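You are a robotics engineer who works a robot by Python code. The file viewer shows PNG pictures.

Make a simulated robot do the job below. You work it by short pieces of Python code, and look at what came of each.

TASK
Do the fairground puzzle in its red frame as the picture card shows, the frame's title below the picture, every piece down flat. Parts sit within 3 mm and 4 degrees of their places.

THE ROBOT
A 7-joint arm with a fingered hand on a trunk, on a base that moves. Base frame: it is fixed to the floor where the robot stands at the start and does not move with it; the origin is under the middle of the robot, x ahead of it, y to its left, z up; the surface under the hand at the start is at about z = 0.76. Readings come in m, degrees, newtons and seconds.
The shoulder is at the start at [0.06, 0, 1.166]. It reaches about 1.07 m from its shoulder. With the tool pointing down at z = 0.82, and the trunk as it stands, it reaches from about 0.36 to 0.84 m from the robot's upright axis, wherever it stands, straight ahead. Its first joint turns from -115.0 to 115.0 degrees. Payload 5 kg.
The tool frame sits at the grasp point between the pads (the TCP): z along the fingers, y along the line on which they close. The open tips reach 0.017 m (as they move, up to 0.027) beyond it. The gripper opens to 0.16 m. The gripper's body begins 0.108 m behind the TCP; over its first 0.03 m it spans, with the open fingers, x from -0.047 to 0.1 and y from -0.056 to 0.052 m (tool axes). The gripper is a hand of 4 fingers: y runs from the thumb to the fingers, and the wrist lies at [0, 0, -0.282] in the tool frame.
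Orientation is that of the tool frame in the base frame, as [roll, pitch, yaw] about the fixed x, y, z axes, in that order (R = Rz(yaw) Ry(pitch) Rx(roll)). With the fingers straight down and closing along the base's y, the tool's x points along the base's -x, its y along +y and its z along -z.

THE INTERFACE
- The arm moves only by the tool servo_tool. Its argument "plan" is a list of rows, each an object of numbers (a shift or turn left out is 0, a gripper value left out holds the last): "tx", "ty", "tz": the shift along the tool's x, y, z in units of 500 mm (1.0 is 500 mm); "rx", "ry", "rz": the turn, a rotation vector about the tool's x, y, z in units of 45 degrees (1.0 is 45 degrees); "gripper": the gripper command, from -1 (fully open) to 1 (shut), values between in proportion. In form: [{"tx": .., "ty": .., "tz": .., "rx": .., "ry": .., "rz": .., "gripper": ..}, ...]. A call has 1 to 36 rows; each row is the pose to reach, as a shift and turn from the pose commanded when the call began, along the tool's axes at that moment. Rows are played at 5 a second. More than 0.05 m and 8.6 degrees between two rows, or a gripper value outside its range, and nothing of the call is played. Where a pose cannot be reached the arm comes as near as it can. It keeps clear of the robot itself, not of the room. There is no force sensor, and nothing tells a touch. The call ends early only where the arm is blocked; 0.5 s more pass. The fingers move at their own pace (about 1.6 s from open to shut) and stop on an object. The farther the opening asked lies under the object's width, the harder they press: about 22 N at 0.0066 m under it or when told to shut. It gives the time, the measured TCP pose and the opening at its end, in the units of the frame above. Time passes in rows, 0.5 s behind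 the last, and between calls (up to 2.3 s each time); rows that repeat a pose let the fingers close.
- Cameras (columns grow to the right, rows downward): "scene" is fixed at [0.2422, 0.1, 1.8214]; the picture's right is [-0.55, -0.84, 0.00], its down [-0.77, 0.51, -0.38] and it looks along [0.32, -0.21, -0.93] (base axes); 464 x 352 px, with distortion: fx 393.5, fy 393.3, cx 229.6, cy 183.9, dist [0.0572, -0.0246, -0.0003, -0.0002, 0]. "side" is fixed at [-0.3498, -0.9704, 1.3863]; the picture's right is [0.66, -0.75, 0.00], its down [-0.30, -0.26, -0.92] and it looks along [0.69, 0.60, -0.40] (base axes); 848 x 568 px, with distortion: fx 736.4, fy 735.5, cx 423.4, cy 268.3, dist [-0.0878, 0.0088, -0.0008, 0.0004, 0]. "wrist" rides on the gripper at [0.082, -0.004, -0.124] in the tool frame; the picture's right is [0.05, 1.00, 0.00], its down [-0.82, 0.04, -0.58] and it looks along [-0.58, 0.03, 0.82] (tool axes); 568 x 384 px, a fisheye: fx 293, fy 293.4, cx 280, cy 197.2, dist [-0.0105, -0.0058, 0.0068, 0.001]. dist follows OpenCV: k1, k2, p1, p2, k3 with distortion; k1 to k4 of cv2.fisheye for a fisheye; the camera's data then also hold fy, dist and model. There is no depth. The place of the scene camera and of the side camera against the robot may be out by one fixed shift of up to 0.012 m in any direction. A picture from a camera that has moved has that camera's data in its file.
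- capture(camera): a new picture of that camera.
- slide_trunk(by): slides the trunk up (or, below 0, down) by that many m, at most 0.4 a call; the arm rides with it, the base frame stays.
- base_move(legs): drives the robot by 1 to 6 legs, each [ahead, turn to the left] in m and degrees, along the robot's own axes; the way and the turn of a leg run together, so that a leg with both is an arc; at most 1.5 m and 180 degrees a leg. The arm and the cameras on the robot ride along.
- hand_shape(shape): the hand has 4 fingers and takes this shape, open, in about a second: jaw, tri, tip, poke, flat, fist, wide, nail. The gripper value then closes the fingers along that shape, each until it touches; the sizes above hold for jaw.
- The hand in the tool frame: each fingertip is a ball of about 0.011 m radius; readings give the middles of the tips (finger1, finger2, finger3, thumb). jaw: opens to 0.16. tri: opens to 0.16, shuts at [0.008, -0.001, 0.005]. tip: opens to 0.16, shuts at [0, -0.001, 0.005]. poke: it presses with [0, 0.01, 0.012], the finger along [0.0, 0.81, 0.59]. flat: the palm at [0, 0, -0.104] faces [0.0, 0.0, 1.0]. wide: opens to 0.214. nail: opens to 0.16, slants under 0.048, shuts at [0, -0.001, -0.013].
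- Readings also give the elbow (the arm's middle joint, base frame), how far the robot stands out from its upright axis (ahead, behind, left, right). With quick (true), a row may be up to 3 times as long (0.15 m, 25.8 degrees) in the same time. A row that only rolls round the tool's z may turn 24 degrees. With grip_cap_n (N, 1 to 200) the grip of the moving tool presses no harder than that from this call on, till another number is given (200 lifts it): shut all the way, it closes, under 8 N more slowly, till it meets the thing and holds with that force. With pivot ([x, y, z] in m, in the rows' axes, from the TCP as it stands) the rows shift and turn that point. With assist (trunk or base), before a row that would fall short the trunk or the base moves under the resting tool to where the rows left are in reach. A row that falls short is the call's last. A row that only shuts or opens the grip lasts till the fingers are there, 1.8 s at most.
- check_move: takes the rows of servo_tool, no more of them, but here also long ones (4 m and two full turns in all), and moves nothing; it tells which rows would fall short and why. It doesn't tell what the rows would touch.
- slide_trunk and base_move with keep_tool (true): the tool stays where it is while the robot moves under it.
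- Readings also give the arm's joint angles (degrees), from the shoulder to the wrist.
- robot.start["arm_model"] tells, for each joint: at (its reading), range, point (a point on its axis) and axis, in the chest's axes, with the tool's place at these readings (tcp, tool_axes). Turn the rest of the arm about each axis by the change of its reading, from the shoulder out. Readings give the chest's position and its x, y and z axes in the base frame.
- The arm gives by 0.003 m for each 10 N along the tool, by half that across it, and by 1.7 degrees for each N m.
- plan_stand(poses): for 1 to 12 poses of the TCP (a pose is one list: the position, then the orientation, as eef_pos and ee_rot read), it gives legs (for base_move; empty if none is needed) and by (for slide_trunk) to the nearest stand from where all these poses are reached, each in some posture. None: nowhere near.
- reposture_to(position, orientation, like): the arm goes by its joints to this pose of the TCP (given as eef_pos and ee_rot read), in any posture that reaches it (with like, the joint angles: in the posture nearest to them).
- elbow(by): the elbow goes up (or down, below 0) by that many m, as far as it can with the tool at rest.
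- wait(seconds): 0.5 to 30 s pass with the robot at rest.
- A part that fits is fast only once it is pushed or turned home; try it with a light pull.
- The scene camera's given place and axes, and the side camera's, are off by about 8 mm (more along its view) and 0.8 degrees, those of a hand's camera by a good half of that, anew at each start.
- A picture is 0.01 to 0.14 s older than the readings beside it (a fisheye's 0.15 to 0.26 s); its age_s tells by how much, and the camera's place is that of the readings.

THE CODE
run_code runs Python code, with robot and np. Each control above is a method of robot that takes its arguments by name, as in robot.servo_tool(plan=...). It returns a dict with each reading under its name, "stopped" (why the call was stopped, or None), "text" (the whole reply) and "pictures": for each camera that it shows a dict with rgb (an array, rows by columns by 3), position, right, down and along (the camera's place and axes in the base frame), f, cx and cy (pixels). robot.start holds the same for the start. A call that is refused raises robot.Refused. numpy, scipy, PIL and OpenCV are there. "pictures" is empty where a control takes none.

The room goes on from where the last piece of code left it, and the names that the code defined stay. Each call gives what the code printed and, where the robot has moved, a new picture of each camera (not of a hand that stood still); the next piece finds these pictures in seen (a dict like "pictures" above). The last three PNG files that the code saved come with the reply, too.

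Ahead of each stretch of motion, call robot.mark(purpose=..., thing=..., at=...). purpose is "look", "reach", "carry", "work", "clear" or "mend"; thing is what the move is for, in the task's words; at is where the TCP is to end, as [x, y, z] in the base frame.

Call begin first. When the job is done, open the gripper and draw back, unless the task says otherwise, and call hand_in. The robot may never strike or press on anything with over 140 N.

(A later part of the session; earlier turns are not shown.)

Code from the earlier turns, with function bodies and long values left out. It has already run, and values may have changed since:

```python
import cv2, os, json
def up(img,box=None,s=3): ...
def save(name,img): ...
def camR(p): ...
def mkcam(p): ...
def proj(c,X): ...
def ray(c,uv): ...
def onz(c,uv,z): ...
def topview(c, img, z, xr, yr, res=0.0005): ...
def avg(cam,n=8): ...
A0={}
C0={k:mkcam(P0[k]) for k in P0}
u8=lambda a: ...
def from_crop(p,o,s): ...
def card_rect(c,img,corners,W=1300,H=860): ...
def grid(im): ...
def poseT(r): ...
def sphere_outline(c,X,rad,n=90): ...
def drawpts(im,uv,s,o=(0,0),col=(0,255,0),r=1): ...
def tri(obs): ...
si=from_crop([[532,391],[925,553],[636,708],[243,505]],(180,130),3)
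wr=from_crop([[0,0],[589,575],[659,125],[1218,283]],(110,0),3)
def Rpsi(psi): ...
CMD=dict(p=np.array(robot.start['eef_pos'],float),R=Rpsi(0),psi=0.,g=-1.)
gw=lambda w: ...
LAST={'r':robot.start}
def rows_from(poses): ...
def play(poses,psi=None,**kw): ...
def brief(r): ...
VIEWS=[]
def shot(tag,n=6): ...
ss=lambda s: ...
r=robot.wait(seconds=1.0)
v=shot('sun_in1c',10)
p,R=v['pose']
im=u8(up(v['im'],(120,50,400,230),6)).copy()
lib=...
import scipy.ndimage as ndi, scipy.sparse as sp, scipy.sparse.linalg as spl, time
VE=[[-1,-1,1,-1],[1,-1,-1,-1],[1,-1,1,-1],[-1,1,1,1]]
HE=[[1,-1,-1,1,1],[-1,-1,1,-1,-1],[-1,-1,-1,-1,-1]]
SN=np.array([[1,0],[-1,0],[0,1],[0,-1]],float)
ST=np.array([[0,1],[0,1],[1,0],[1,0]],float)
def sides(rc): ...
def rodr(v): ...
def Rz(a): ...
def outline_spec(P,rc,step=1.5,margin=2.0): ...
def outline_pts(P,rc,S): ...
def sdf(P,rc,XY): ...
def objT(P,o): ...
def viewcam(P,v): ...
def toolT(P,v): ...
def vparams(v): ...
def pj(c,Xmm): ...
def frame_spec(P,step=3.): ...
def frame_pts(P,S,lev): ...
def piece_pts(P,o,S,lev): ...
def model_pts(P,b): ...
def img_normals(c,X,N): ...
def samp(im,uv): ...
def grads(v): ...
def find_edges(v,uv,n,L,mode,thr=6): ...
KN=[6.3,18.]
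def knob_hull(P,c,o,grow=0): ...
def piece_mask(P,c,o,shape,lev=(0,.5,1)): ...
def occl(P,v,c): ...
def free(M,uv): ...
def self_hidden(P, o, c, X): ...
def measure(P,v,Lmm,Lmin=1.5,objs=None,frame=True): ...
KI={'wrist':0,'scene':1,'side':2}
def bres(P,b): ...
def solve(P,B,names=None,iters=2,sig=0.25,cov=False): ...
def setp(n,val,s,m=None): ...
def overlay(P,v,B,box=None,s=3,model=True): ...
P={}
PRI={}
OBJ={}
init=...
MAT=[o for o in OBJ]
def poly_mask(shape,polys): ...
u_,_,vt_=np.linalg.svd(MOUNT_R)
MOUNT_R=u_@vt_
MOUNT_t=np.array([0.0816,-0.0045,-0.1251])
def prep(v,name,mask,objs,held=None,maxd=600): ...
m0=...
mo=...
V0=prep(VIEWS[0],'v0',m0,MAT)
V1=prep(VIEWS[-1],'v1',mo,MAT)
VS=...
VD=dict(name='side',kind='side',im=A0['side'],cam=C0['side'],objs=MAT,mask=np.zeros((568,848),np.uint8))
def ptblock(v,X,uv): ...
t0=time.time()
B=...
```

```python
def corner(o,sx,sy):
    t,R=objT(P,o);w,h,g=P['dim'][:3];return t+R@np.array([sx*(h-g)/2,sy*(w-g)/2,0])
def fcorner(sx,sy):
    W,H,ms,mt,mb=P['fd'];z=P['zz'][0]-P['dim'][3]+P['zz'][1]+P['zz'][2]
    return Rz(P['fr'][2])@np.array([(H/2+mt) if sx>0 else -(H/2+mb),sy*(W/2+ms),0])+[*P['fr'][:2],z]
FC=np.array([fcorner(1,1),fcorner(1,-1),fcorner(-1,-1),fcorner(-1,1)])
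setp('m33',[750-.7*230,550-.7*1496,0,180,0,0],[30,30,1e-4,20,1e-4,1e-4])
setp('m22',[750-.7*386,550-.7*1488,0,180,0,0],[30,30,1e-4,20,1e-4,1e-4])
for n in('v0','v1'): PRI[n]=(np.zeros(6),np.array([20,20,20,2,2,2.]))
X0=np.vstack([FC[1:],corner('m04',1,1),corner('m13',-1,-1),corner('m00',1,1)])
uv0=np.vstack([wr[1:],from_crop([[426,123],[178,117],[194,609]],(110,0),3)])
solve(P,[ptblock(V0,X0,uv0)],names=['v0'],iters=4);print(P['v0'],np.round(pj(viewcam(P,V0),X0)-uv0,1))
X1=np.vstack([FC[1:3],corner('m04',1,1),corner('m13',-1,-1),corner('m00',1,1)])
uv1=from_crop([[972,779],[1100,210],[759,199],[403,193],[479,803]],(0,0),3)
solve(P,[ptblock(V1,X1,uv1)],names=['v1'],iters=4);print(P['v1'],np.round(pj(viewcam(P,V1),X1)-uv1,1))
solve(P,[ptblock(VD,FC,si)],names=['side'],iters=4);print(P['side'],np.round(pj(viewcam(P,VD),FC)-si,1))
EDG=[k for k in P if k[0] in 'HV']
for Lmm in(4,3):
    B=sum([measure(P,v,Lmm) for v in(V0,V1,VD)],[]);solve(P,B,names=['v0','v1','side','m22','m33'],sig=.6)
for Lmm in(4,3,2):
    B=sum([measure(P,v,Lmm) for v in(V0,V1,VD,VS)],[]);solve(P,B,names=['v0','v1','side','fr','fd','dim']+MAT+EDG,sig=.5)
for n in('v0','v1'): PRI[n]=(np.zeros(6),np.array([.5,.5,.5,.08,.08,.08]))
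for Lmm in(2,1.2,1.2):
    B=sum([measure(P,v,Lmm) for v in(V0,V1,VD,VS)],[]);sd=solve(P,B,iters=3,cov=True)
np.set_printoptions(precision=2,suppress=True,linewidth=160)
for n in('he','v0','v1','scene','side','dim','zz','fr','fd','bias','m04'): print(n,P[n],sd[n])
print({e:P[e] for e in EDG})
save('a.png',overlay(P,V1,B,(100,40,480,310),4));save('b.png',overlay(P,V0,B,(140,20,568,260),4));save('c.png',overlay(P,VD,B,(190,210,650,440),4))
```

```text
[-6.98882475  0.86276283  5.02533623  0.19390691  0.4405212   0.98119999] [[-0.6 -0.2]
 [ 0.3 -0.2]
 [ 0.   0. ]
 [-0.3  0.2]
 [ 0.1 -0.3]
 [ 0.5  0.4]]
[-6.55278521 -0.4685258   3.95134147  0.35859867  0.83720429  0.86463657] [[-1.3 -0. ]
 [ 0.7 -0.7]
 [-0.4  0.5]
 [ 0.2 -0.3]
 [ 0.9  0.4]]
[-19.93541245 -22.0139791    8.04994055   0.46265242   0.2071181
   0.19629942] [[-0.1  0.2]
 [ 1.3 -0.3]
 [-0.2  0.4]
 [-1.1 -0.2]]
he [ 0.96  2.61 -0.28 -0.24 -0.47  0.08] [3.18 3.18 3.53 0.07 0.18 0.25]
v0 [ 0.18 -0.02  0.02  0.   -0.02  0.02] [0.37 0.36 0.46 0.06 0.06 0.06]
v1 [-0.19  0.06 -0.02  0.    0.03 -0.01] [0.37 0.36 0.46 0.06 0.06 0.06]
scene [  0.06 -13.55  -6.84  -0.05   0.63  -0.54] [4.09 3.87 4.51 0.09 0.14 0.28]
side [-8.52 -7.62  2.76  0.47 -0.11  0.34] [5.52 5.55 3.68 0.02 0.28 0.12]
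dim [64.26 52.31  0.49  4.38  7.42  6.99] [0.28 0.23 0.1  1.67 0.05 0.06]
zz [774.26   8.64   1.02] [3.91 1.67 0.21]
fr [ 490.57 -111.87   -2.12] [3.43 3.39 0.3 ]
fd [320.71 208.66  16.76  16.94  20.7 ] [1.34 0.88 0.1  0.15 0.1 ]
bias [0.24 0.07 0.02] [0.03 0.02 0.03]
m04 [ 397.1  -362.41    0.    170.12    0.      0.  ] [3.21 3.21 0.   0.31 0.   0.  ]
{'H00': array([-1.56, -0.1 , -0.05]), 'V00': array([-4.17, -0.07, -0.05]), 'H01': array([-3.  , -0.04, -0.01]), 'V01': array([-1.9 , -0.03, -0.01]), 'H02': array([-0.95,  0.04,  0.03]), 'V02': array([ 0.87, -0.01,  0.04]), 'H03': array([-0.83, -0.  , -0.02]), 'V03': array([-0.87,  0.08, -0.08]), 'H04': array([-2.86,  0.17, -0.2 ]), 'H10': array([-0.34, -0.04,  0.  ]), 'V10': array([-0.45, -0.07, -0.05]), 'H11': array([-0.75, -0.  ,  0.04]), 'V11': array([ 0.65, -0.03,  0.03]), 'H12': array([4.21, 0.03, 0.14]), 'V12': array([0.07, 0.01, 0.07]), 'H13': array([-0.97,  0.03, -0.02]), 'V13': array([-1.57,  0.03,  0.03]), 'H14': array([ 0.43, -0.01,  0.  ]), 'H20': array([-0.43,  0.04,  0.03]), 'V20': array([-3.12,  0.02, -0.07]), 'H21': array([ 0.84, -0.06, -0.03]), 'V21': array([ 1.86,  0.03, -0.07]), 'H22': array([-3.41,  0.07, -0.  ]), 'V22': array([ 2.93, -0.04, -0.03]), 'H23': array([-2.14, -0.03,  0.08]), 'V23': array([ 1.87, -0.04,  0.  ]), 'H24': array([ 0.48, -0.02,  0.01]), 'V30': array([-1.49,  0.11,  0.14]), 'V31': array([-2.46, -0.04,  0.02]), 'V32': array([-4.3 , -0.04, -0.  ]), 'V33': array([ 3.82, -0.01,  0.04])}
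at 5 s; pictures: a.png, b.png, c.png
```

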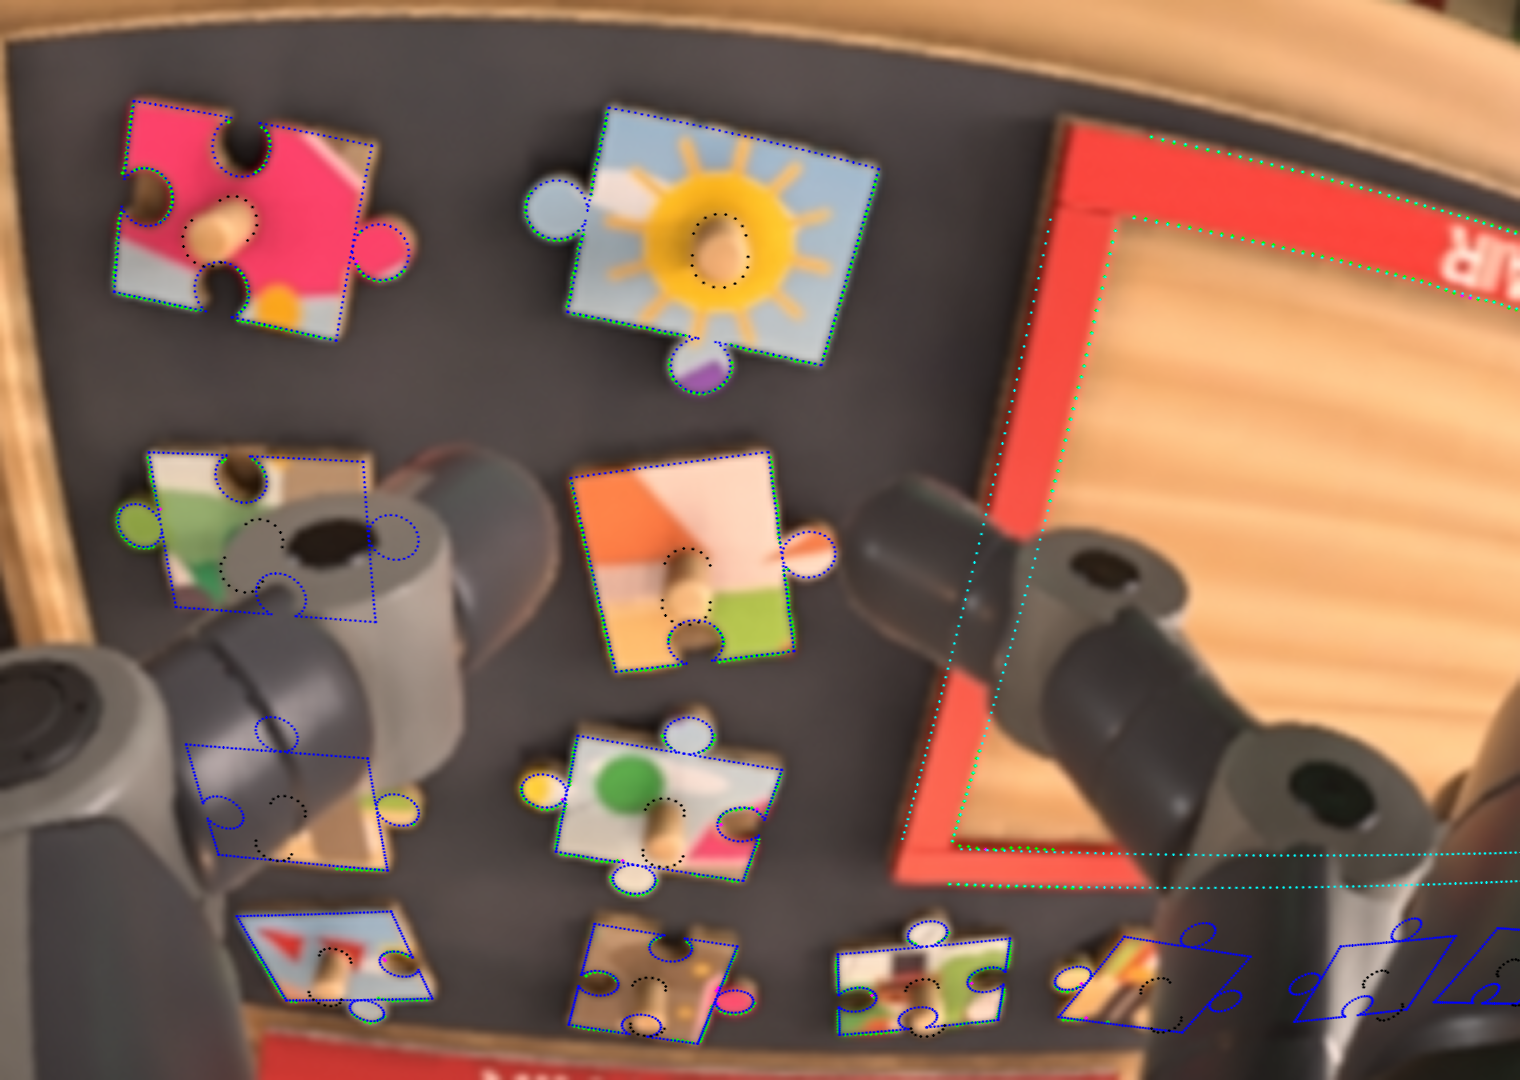

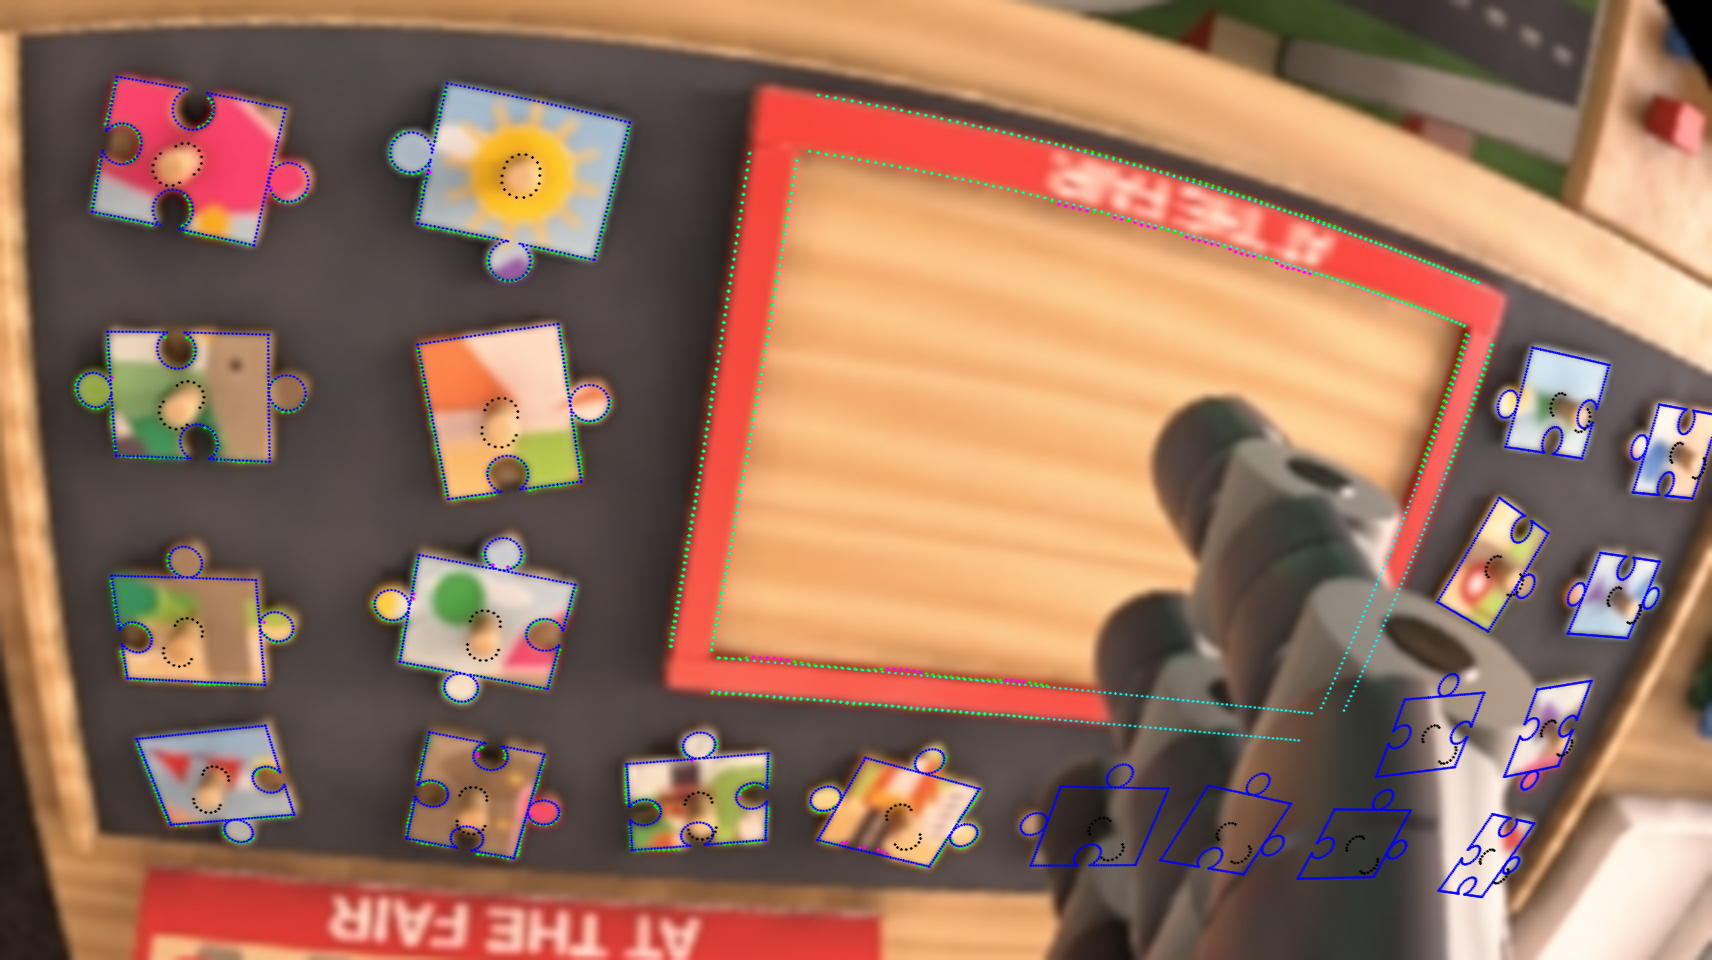

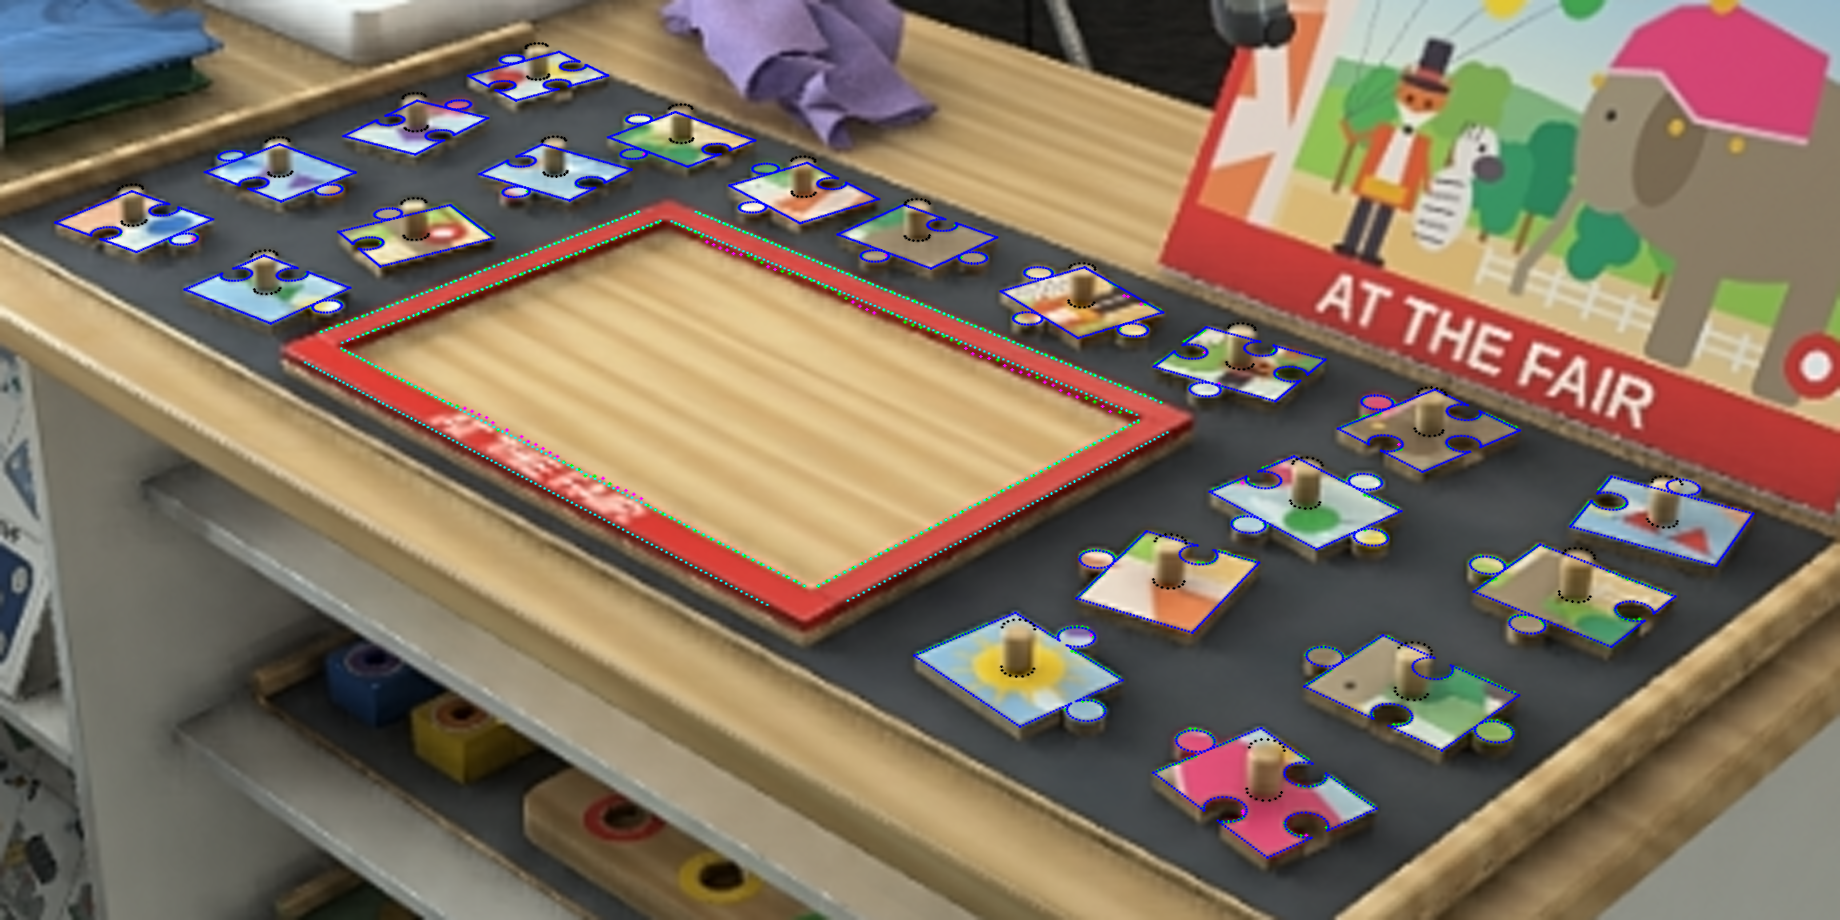

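```python
def ease(s): return s*s*(3-2*s)
def line(p1,psi1,g1=None,n=None,R1=None,hold=0):
    p0=CMD['p'].copy();p1=np.asarray(p1,float);psi0=CMD['psi'];g0=CMD['g']
    if n is None: n=int(max(2,np.ceil(1.5*max(np.linalg.norm(p1-p0)/0.04,abs(psi1-psi0)/8.3))))
    out=[]
    for i in range(n):
        s=ease((i+1)/n);out.append((p0+(p1-p0)*s,Rpsi(psi0+(psi1-psi0)*s),None if g1 is None else g0+(g1-g0)*s))
    return out
def settle(t=0.5):
    r=robot.wait(seconds=t);LAST['r']=r;return r
robot.mark(purpose='reach',thing='sun corner piece',at=[0.397,-0.362,0.795])
r=play(line([0.3965,-0.3635,0.828],-45,gw(0.030)),psi=-45);brief(r);print(r['fingertips'])
r=settle();brief(r);print(r['fingertips'])
v=shot('sun_hover',10);V2=prep(v,'v2',mo,MAT,maxd=450)
print(V2['tcp'],V2['pose'][0])
for Lmm in(4,2):
    B=measure(P,V2,Lmm);PRI['v2']=(np.zeros(6),np.array([5,5,5,.3,.3,.3]));solve(P,B,names=['v2'],sig=.5)
print(P['v2']);PRI['v2']=(np.zeros(6),np.array([.5,.5,.5,.08,.08,.08]))
save('a.png',overlay(P,V2,B,None,3))
```

```text
t 7.1 err mm [ 0.2  0.3 -1.1] rot err [ 0.14 -0.   -0.2 ] w 0.0294 j [45.2, 38.6, -1.0, 114.4, -7.4, 30.9, -99.1] chest [0.0006, -0.0144, 1.1687] base [0.0016, 0.001, -0.1]
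[[0.0294, 0.1204, -0.0106], [0.0009, 0.0255, 0.0072], [-0.0294, 0.1208, -0.0108], [0.0001, -0.0275, 0.0041]]
t 7.6 err mm [ 0.1  0.5 -0.9] rot err [ 0.07  0.07 -0.1 ] w 0.0298 j [45.2, 38.5, -1.0, 114.4, -7.5, 30.9, -99.1] chest [0.0004, -0.0144, 1.1687] base [0.0016, 0.001, -0.1]
[[0.0298, 0.1242, -0.0146], [0.0009, 0.0255, 0.0072], [-0.0292, 0.1232, -0.0126], [0.0001, -0.0275, 0.0041]]
[ 0.4  -0.36  0.83] [ 0.4  -0.36  0.83]
[-0.87 -4.84  0.61 -0.08 -0.05 -0.05]
at 8 s; pictures: scene, wrist, side, a.png
```

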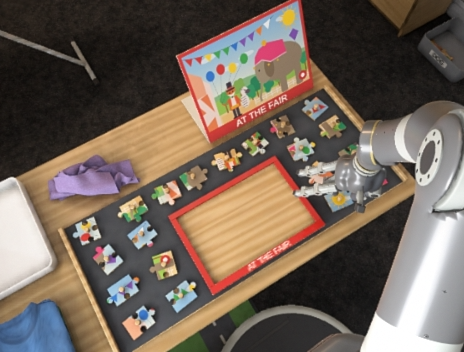

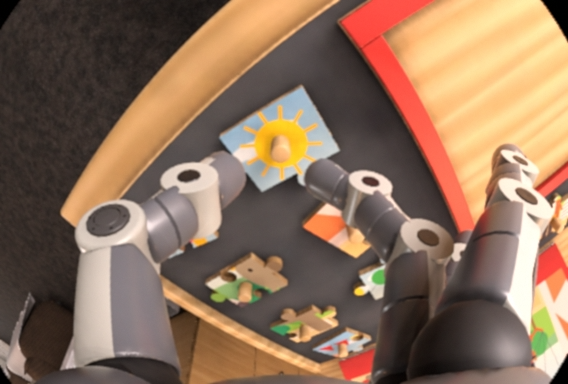

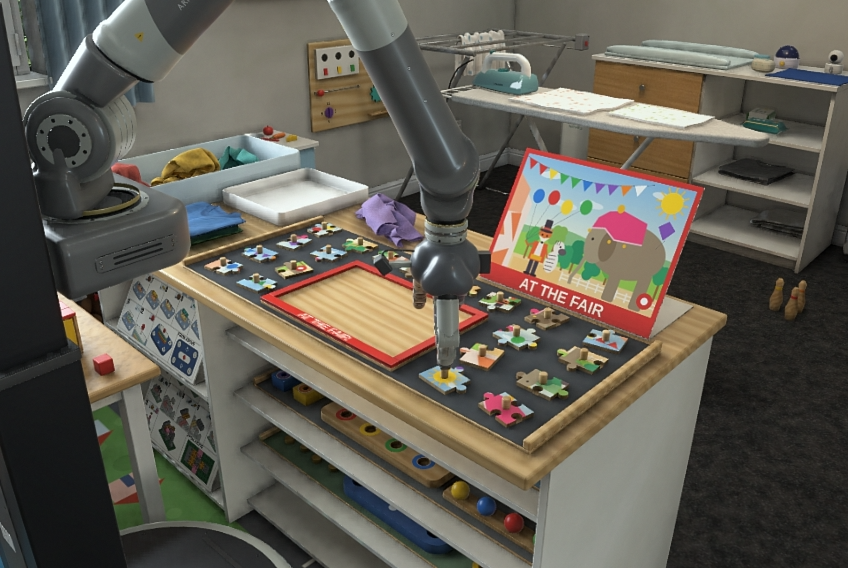

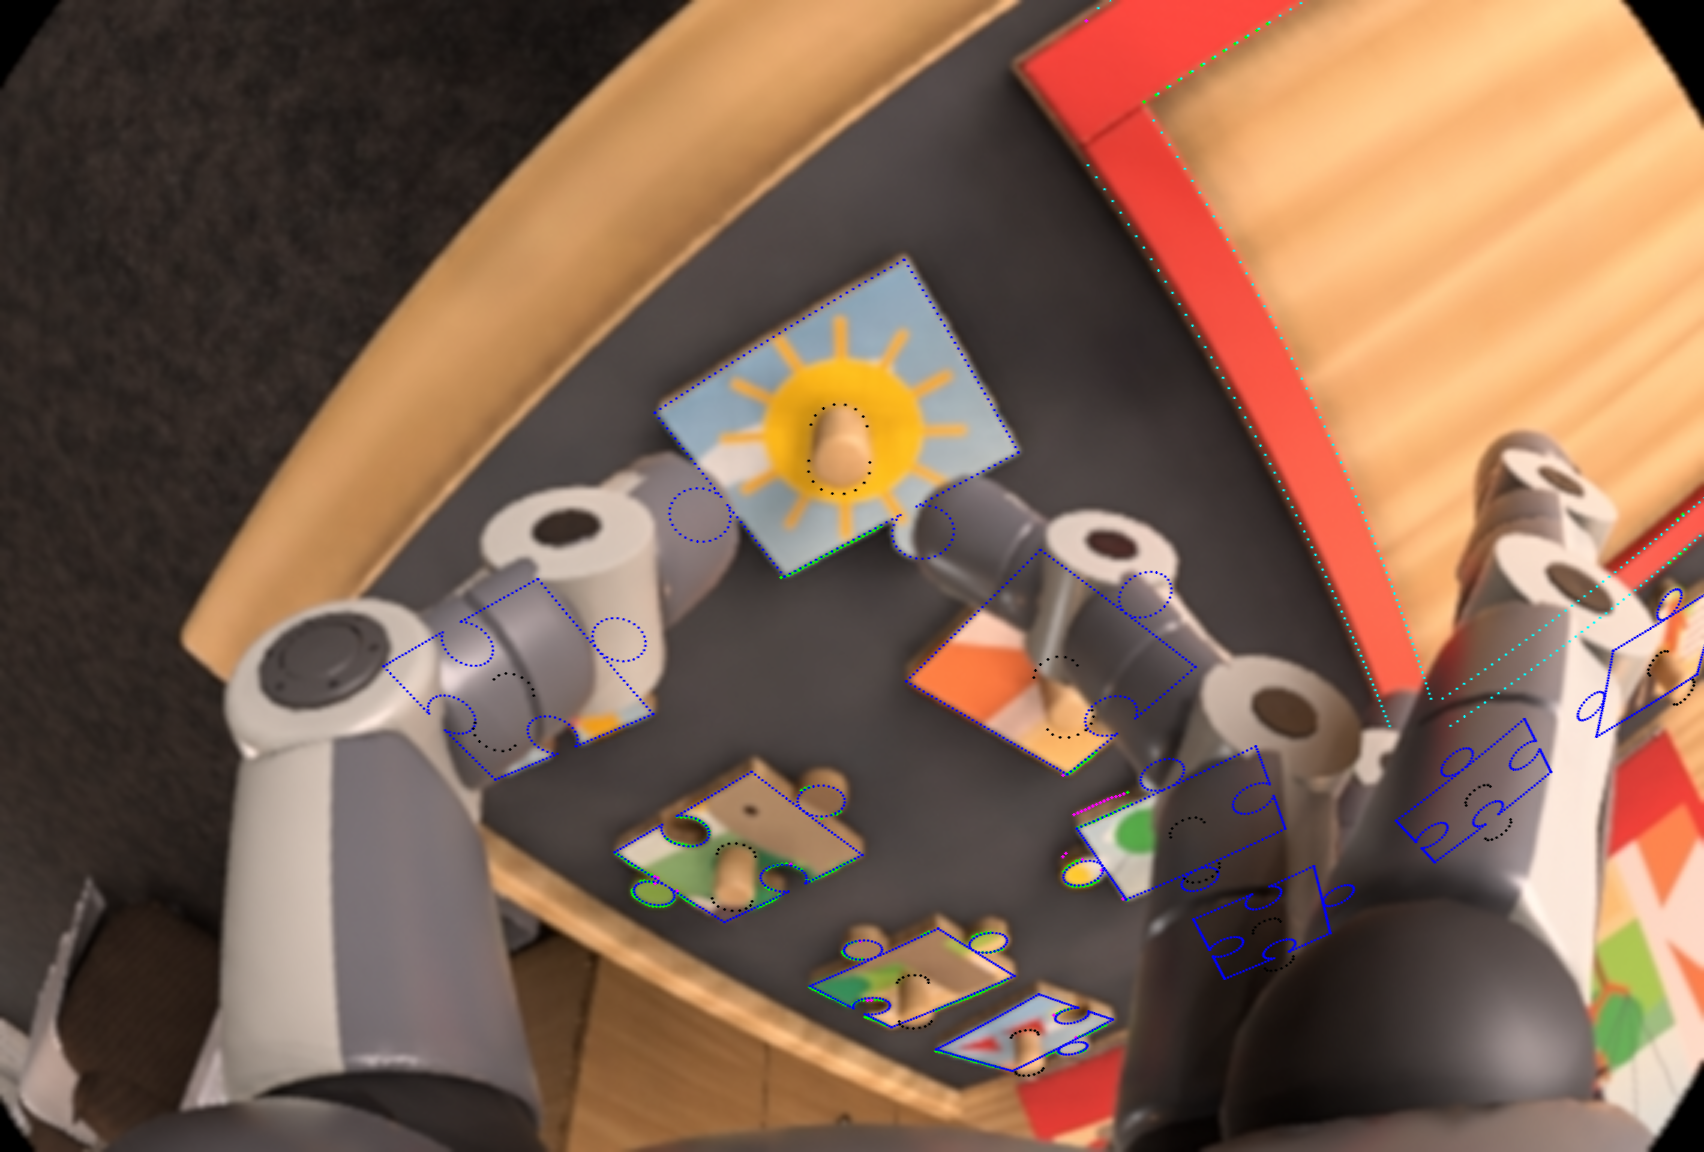

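```python
P['dim'][3]=6;P['zz'][2]=6;P['zz'][1]=4
setp('zz',P['zz'],[15,3,.5]);setp('dim',P['dim'],[3,3,.5,2,1,1])
for Lmm in(2,1.2,1.2):
    B=sum([measure(P,v,Lmm) for v in(V0,V1,V2,VD,VS)],[]);sd=solve(P,B,iters=3,cov=True)
for n in('he','v0','v1','v2','scene','side','dim','zz','fr','fd','bias','m04'): print(n,P[n],sd[n])
im=overlay(P,V2,B,(150,60,400,240),6);c=viewcam(P,V2);t,R=toolT(P,V2)
for ft in V2['ft']: drawpts(im,proj(c,sphere_outline(c,t*1e-3+R@ft,0.011,40)),6,(150,60),(255,0,0),2)
save('a.png',im)
ims,ps,_,_=avg('side',6);c=viewcam(P,VD);im=u8(up(ims,(390,270,510,410),9)).copy()
for ft in V2['ft']: drawpts(im,proj(c,sphere_outline(c,t*1e-3+R@ft,0.011,40)),9,(390,270),(255,0,0),1.5)
drawpts(im,pj(c,piece_pts(P,'m04',outline_spec(P,(0,4)),0)[0]),9,(390,270),(0,0,255),1)
ims2,ps,_,_=avg('scene',6);c=viewcam(P,VS);im2=u8(up(ims2,(280,120,400,260),9)).copy()
for ft in V2['ft']: drawpts(im2,proj(c,sphere_outline(c,t*1e-3+R@ft,0.011,40)),9,(280,120),(255,0,0),1.5)
save('b.png',np.hstack([im,im2]))
# edge profiles
c=viewcam(P,V1)
S=outline_spec(P,(0,4),1.,4);S=S[S[:,1]==0];X,N=piece_pts(P,'m04',S,0);uv,n,k=img_normals(c,X,N);s=np.arange(-5,5.01,.5)
pr=samp(V1['im'],uv[:,None]+n[:,None]*s[None,:,None])
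for kk in range(4): print(kk,np.round(pr[S[:,0]==kk][...,2].mean(0)))
```

```text
he [-5.35  3.69 -0.39 -0.24 -0.53  0.1 ] [0.83 0.87 3.53 0.05 0.18 0.25]
v0 [0.22 0.05 0.08 0.   0.01 0.01] [0.36 0.36 0.45 0.05 0.05 0.05]
v1 [-0.26  0.18 -0.2   0.    0.05  0.01] [0.36 0.36 0.3  0.05 0.05 0.05]
v2 [-0.03 -0.21  0.12 -0.04 -0.03 -0.01] [0.49 0.49 0.42 0.05 0.05 0.05]
scene [ 5.72 -7.12 -6.28 -0.16  0.49 -0.51] [2.9  2.31 4.12 0.1  0.14 0.28]
side [-2.5  -8.87  3.12  0.45 -0.02  0.33] [4.03 4.37 3.64 0.02 0.27 0.12]
dim [64.36 52.37  0.43  6.08  7.46  7.03] [0.19 0.16 0.09 0.09 0.05 0.05]
zz [773.67   7.07   4.54] [3.67 0.32 0.31]
fr [ 497.67 -109.46   -2.09] [1.49 1.17 0.3 ]
fd [322.39 210.89  16.22  15.1   20.73] [0.93 0.65 0.15 0.28 0.09]
bias [0.19 0.07 0.01] [0.03 0.02 0.02]
m04 [ 403.42 -360.9     0.    170.17    0.      0.  ] [0.79 0.8  0.   0.31 0.   0.  ]
0 [185. 187. 188. 190. 191. 192. 191. 186. 177. 162. 141. 116.  90.  69.  55.  50.  51.  54.  56.  59.  60.]
1 [178. 178. 179. 179. 181. 182. 182. 179. 169. 150. 125.  96.  71.  54.  47.  47.  49.  52.  54.  56.  57.]
2 [188. 187. 187. 188. 188. 189. 187. 181. 168. 147. 119.  90.  62.  43.  33.  31.  34.  37.  41.  43.  46.]
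3 [198. 199. 201. 202. 203. 204. 202. 195. 182. 161. 135. 106.  81.  64.  56.  55.  55.  56.  57.  58.  58.]
at 8 s; pictures: a.png
```

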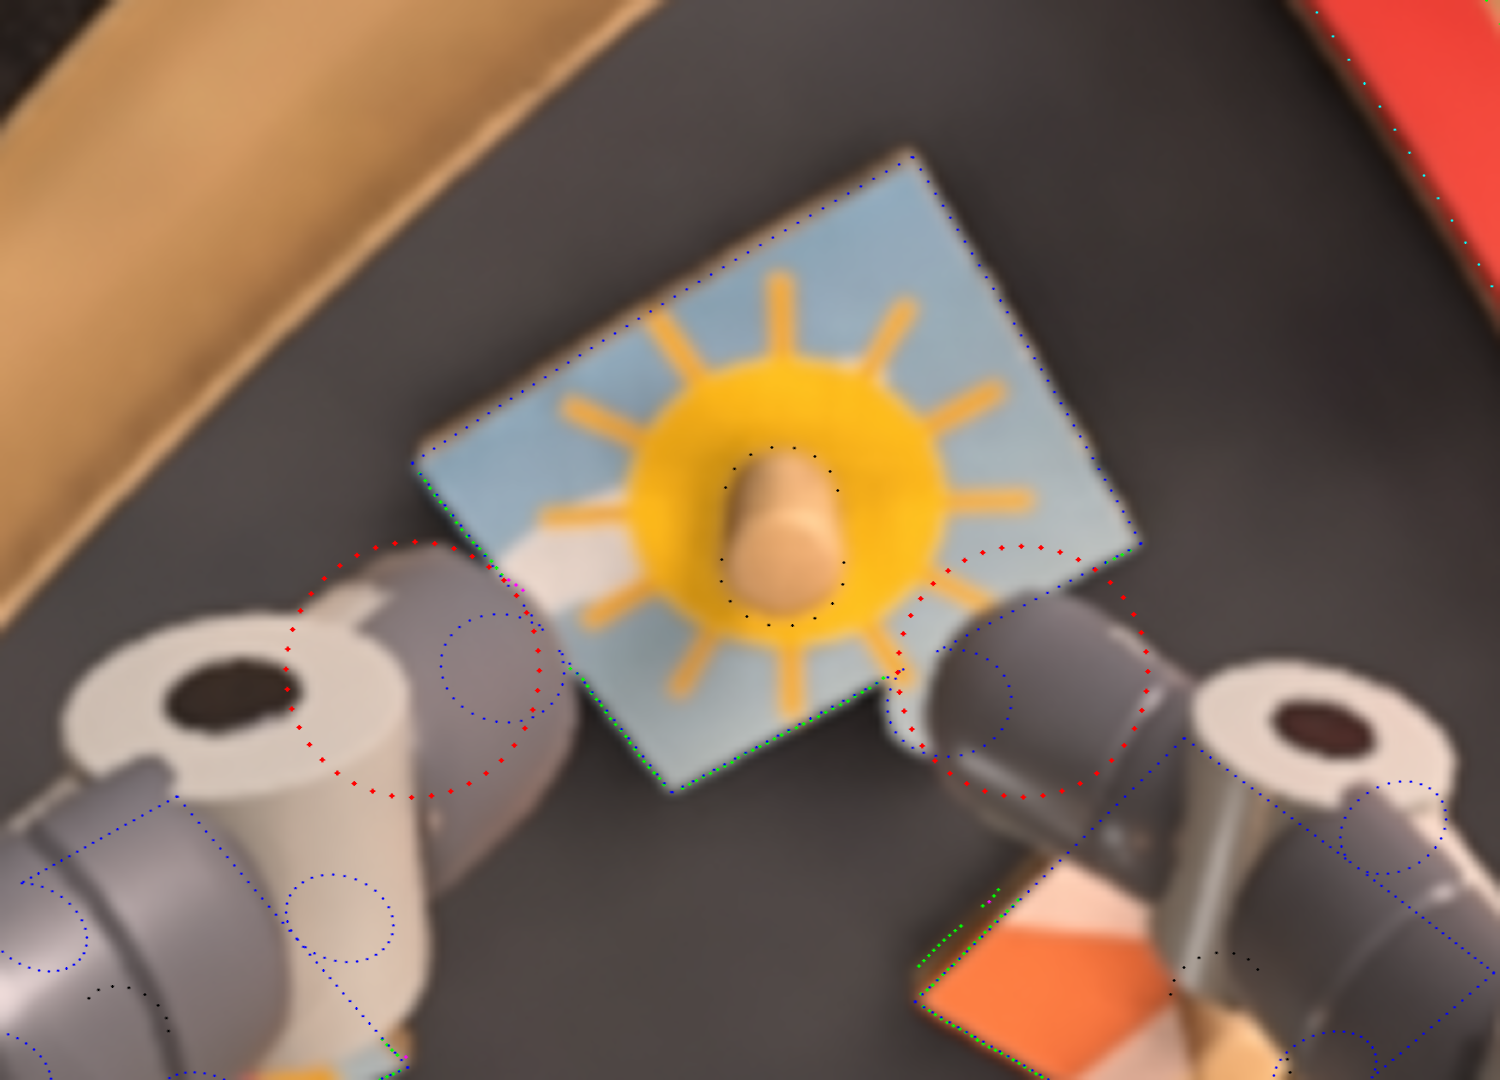

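View /workdir/runs/start0/b.png

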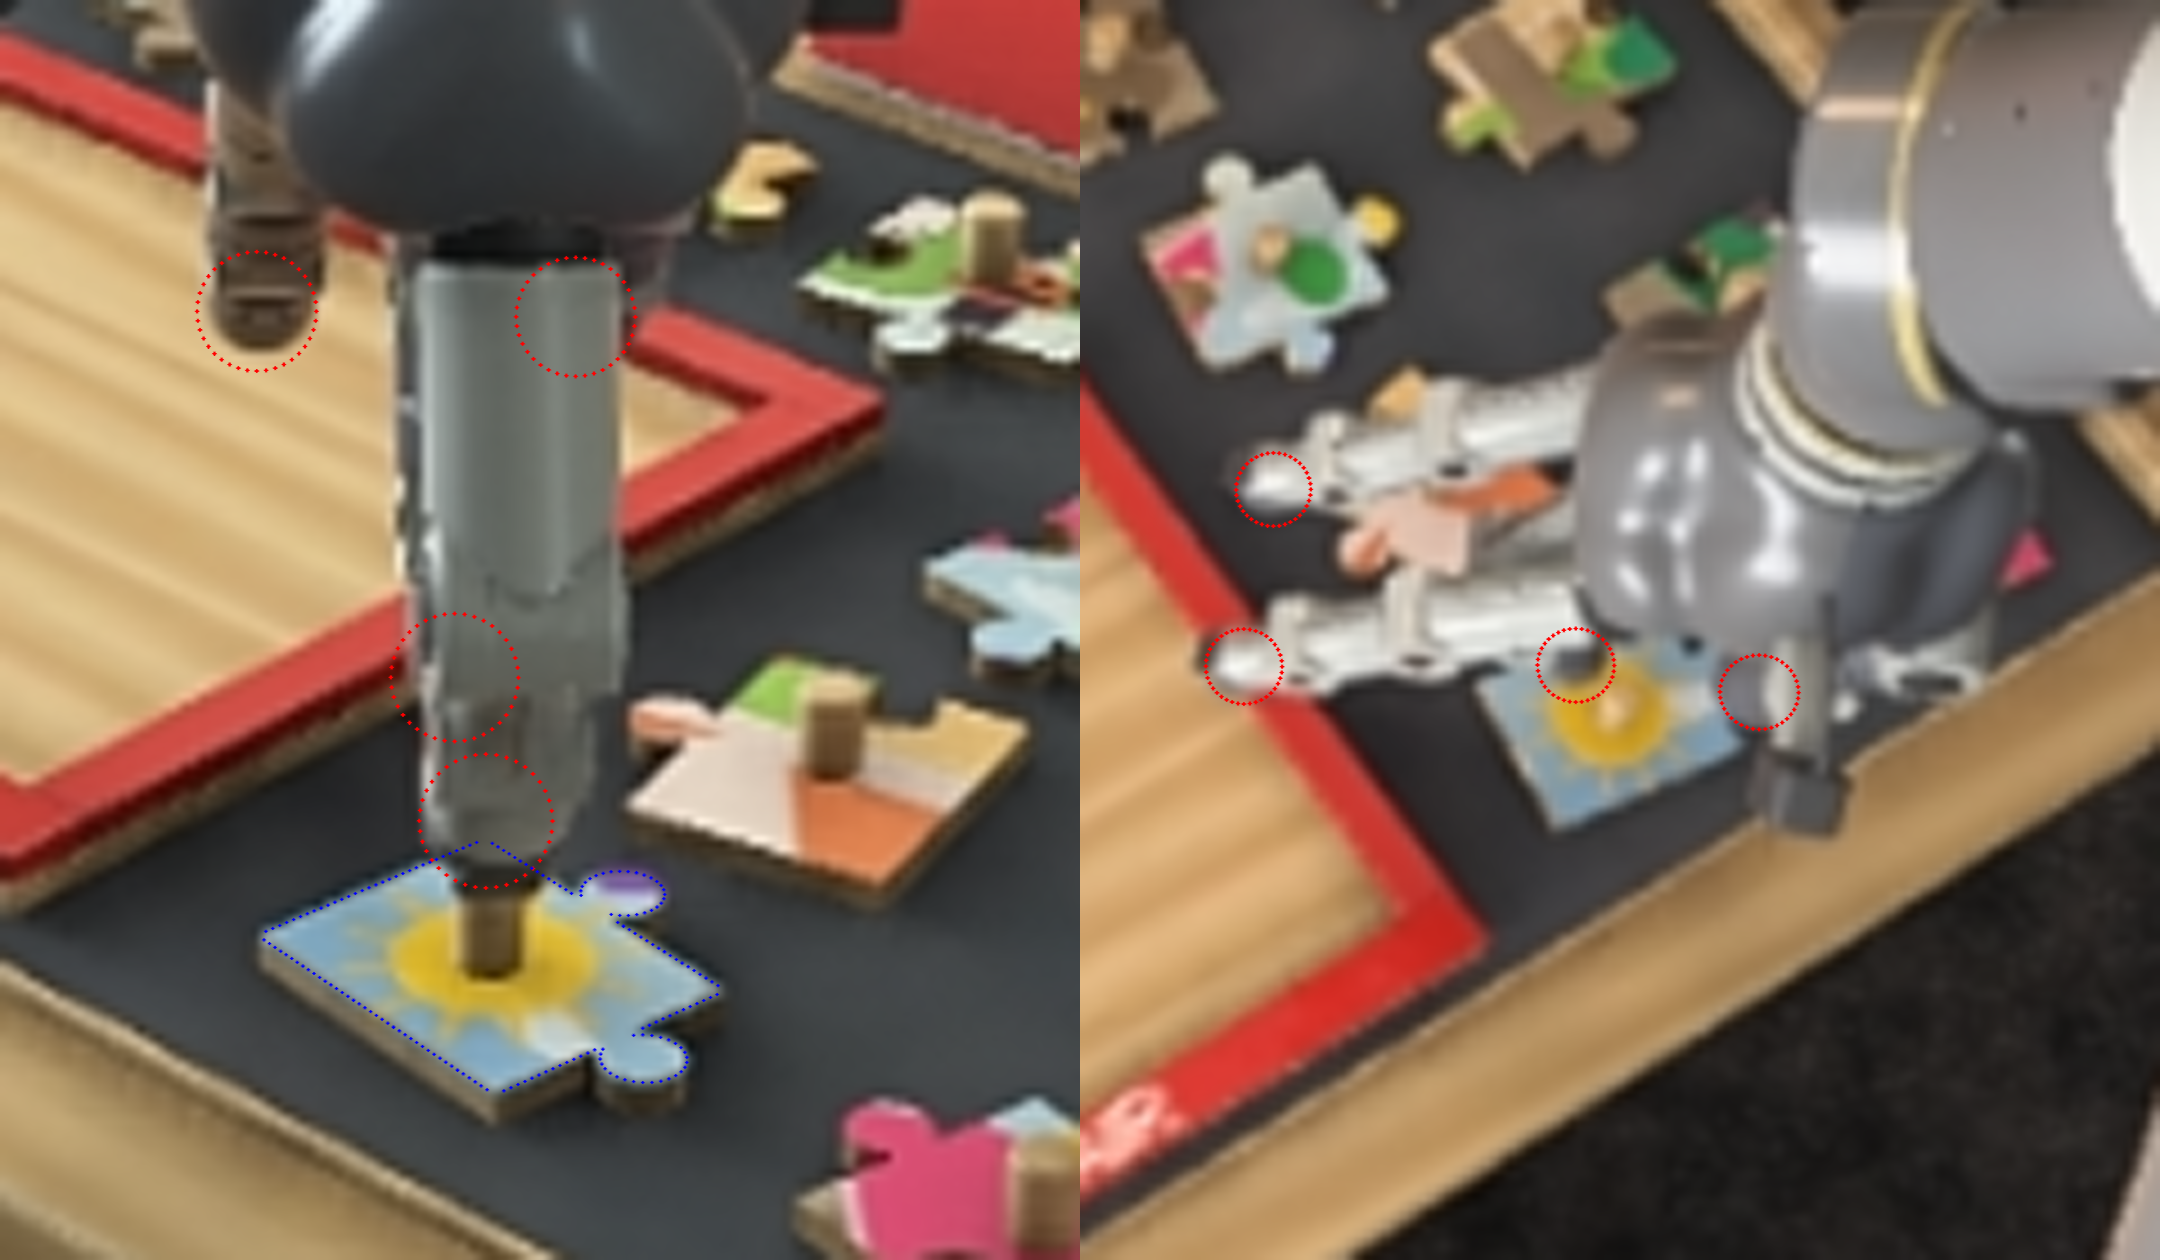

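```python
from scipy.special import ndtr
from scipy.optimize import least_squares
y=np.mean([pr[S[:,0]==kk][...,2].mean(0) for kk in(3,)],0)
f=lambda q:q[0]+(q[1]-q[0])*((1+q[4])*ndtr((s-q[2])/q[3])-q[4]*ndtr((s-q[2])/np.hypot(q[3],1.3)))-y
print(least_squares(f,[200,58,0,1.1,.3]).x)
lib2=r'''
PSF={'wrist':(1.08,.45),'scene':(.75,.3),'side':(.6,.4)}
def Estep(x,kind):
    s,a=PSF[kind];return (1+a)*ndtr(x/s)-a*ndtr(x/np.hypot(s,1.3))
def basis_for(col):
    a=np.array(col,float);a/=np.linalg.norm(a);b=np.cross(a,[0,0,1.]);b/=np.linalg.norm(b);return np.array([a,b,np.cross(a,b)])
WALL={'wood':([125,92,64],[45,7,7]),'red':([140,35,28],[45,12,12])}
def prof_fit(v,uv,n,W,L,wall='wood'):
    kind=v['kind'];W=np.maximum(W,0);pad=2.6*PSF[kind][0];Wc=np.minimum(W,6.)
    if 'im2' not in v: v['im2']=cv2.resize(v['im'].astype(np.float32),None,fx=2,fy=2,interpolation=cv2.INTER_LANCZOS4)
    s=np.arange(-L-pad,L+pad+Wc.max()+.01,.5);cand=np.arange(-L,L+.01,.25)
    col,sg=WALL[wall];Bc=basis_for(col);mu=Bc@np.array(col,float)
    Y=samp(v['im2'],(uv[:,None]+n[:,None]*s[None,:,None])*2+.5)@Bc.T
    wt=np.clip((L+pad+Wc[:,None]+.5-s[None])/.5,0,1)/4.**2
    x=s[None,None,:]-cand[None,:,None];E1=Estep(x,kind)+0*W[:,None,None];E2=Estep(x-W[:,None,None],kind)
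    A=np.stack([1-E1,E1-E2,E2,(1-E1)*np.minimum(x,0),E2*np.maximum(x-W[:,None,None],0)],-1)
    Aw=A*wt[:,None,:,None];Hh=np.einsum('nkmi,nkmj->nkij',Aw,A);gg=np.einsum('nkmi,nmc->nkic',Aw,Y);yy=np.einsum('nm,nmc->nc',wt,Y*Y)
    cost=0;con=0
    for ch in range(3):
        pp=np.array([1e-6,1/sg[ch]**2,1e-6,1/1.**2,1/(3. if ch==0 else 1)**2]);m=np.array([0,mu[ch],0,0,0]);g=gg[...,ch]+pp*m
        sol=np.linalg.solve(Hh+np.diag(pp),g[...,None])[...,0];cost=cost+yy[:,None,ch]+(pp*m*m).sum()-(sol*g).sum(-1)
        if ch==0: con=sol[...,0]-sol[...,2]
    i0=cost.argmin(1);i=np.clip(i0,1,len(cand)-2);j=np.arange(len(i));a,b,c=cost[j,i-1],cost[j,i],cost[j,i+1];cu=np.maximum(a-2*b+c,1e-9)
    off=cand[i]+.25*np.clip(.5*(a-c)/cu,-1,1);var=2*.25**2/cu*np.maximum(1,b/12)
    return off,np.sqrt(var),(i0==i),np.tanh(con[j,i]/60),b
def measure(P,v,Lmm,Lmin=1.25,objs=None,frame=True):
    c=viewcam(P,v);M,M2=occl(P,v,c);B=[];th=P['dim'][3]
    for o in (v['objs'] if objs is None else objs):
        rc=OBJ[o]['rc'];t,R=objT(P,o);dist=np.linalg.norm(t-c['t']*1e3);ppm=c['f']/dist
        if v['kind']=='wrist' and ((t-c['t']*1e3)@c['R'][2]/dist<0.45 or dist>v.get('maxd',600)): continue
        S=outline_spec(P,rc,step=max(1.0,1.5/ppm),margin=max(2.,2./ppm))
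        X,N=piece_pts(P,o,S,0);uv,n,k=img_normals(c,X,N);Xb,_=piece_pts(P,o,S,1);ub=pj(c,Xb);wall=((ub-uv)*n).sum(1)
        kind=OBJ[o]['kind'];L=np.round(max(Lmin,Lmm*ppm)*4)/4;Mo=M if o==v.get('held') else M2
        hid=self_hidden(P,o,c,Xb)&(wall>0);sock=S[:,1]<0
        base=free(Mo,uv)&free(Mo,uv+(2.5+np.clip(wall,0,6))[:,None]*n)&free(Mo,uv-2.5*n)&(k>0.25)&~hid
        # a wall of the same piece right behind the edge spoils it
        cl=(c['t']*1e3-t)@R;Xl=(X+N*(2./np.maximum(k,.3))[:,None]-t)@R;d=Xl-cl;behind=np.zeros(len(S),bool)
        for f_ in(.5,1): behind|=sdf(P,rc,(Xl+d*(-f_*th/d[:,2:3]))[:,:2])<0
        behind&=wall<0.3
        if kind=='in':
            nb=[(rc[0]-1,rc[1]),(rc[0]+1,rc[1]),(rc[0],rc[1]-1),(rc[0],rc[1]+1)];have={OBJ[x]['rc'] for x in v['objs'] if OBJ[x]['kind']=='in'}
            op=np.array([0<=a<4 and 0<=b<5 and (a,b) not in have for a,b in nb]);base&=op[S[:,0].astype(int)]
        par=vparams(v)+[o,'dim','zz','bias']+[e for e,s in sides(rc) if s]
        if base.sum()>=4:
            off,sd,ok,sg,cost=prof_fit(v,uv[base],n[base],wall[base],L);ok&=sd<.8;i=np.where(base)[0][ok]
            if len(i)>=4: B.append(dict(v=v,o=o,S=S[i],lev=0,n=n[i],uv=uv[i]+n[i]*off[ok,None],w=.2/np.hypot(.17,1.5*sd[ok])*np.where(behind[i],.6,1),sg=sg[ok],ppm=k[i],par=par))
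        sel=base&(wall>3.5)&~sock&(kind=='mat')
        if sel.sum()>=4:
            off,mag,ok,sg=find_edges(v,ub[sel],n[sel],min(L,1.75),'dark',thr=5);i=np.where(sel)[0][ok]
            if len(i)>=4: B.append(dict(v=v,o=o,S=S[i],lev=1,n=n[i],uv=ub[i]+n[i]*off[ok,None],w=.4*np.minimum(1,mag[ok]/20),sg=0*sg[ok],ppm=k[i],par=par))
    if frame:
        S=frame_spec(P,2.5 if v['kind']=='wrist' else 5.);z=np.zeros(len(S))
        X,N=frame_pts(P,S,z);uv,n,k=img_normals(c,X,N);ub=pj(c,frame_pts(P,S,z+1)[0]);wall=((ub-uv)*n).sum(1)
        d=X-c['t']*1e3;dist=np.linalg.norm(d,axis=1)
        sel=free(M2,uv)&free(M2,uv+(2.5+np.clip(wall,0,6))[:,None]*n)&free(M2,uv-2.5*n)&((wall<-.1)|(S[:,1]==0))&(k>0.2)&(d@c['R'][2]/dist>0.55)&(dist<v.get('maxd',1e4))
        sel&=~((S[:,0]==1)&(np.abs(S[:,2])<76))
        for o in v['objs']:
            if OBJ[o]['kind']!='in': continue
            t,R=objT(P,o);sel&=~((sdf(P,OBJ[o]['rc'],((X-t)@R)[:,:2])<8)&(S[:,1]==0))
        par=vparams(v)+['fr','fd','dim','zz','bias']
        if sel.sum()>4:
            L=np.round(max(Lmin,Lmm*np.median(k[sel]))*4)/4
            off,sd,ok,sg,cost=prof_fit(v,uv[sel],n[sel],wall[sel],L,'red');ok&=sd<.8;i=np.where(sel)[0][ok]
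            if len(i)>4: B.append(dict(v=v,o='frame',S=S[i],lev=z[i],n=n[i],uv=uv[i]+n[i]*off[ok,None],w=.2/np.hypot(.17,1.5*sd[ok]),sg=sg[ok],ppm=k[i],par=par))
            sel&=wall>3.5
            if sel.sum()>4:
                off,mag,ok,sg=find_edges(v,ub[sel],n[sel],1.75,'any',thr=5);ok&=sg<0;i=np.where(sel)[0][ok]
                if len(i)>4: B.append(dict(v=v,o='frame',S=S[i],lev=z[i]+1,n=n[i],uv=ub[i]+n[i]*off[ok,None],w=.3*np.minimum(1,mag[ok]/20),sg=0*sg[ok],ppm=k[i],par=par))
    return B
'''
open('lib2.py','w').write(lib2);exec(lib2)
PRI['he']=(np.array([-3.8,2.,3.6,0,0,0]),np.array([1.2,1.2,1.5,.5,.5,.5]))
for n_ in('v0','v1','v2'): PRI[n_]=(np.zeros(6),np.array([.8,.8,.8,.1,.1,.1]))
P['zz'][1:]=[5.5,6];PRI['zz']=(np.array([770,5,6.]),np.array([15,3,2.]))
t0=time.time()
for Lmm in(1.5,1.,1.):
    B=sum([measure(P,v,Lmm) for v in(V0,V1,V2,VD,VS)],[]);sd=solve(P,B,iters=2,cov=True)
print(time.time()-t0)
for n in('he','v0','v1','v2','scene','side','dim','zz','fr','fd','bias','m04'): print(n,P[n],sd[n])
for v in(V0,V1,V2,VD,VS):
    r=np.concatenate([bres(P,b) for b in B if b['v'] is v]);print(v['name'],len(r),np.median(np.abs(r))*1.48)
KN[:]=[5.6,16.5]
save('a.png',overlay(P,V2,B,(180,0,500,384),4));save('b.png',overlay(P,V1,B,(110,50,400,310),5))
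```

```text
[198.68  58.84   0.09   1.25   0.93]
5.4876604080200195
he [-4.65  2.81  3.43 -0.26 -0.5   0.09] [0.88 0.88 1.47 0.06 0.18 0.25]
v0 [ 0.18  0.41  0.21 -0.01  0.05  0.03] [0.53 0.52 0.67 0.06 0.06 0.06]
v1 [-0.41  0.45 -0.19  0.01  0.08 -0.02] [0.53 0.52 0.47 0.06 0.06 0.06]
v2 [ 0.07 -0.78  0.03 -0.07 -0.08 -0.  ] [0.65 0.64 0.63 0.06 0.06 0.06]
scene [  4.36 -10.41 -10.08  -0.11   0.59  -0.47] [2.93 2.47 3.41 0.09 0.14 0.28]
side [-4.07 -9.69 -0.68  0.45 -0.03  0.35] [4.46 4.58 2.03 0.02 0.27 0.12]
dim [64.2  52.09  0.64  6.75  7.68  6.8 ] [0.26 0.21 0.08 0.13 0.05 0.06]
zz [769.9    6.09   6.08] [1.94 0.58 0.56]
fr [ 495.8  -110.49   -2.01] [1.6  1.47 0.3 ]
fd [322.3  209.77  15.9   15.68  22.  ] [1.27 0.83 0.17 0.11 3.  ]
bias [0.27 0.22 0.1 ] [0.02 0.02 0.02]
m04 [ 402.47 -361.69    0.    170.09    0.      0.  ] [0.95 0.96 0.   0.3  0.   0.  ]
v0 1220 0.17017180275441815
v1 1136 0.15299543072714472
v2 892 0.1781239310127278
side 1297 0.14832353983696359
scene 1096 0.14088030640566082
at 8 s; pictures: a.png, b.png
```

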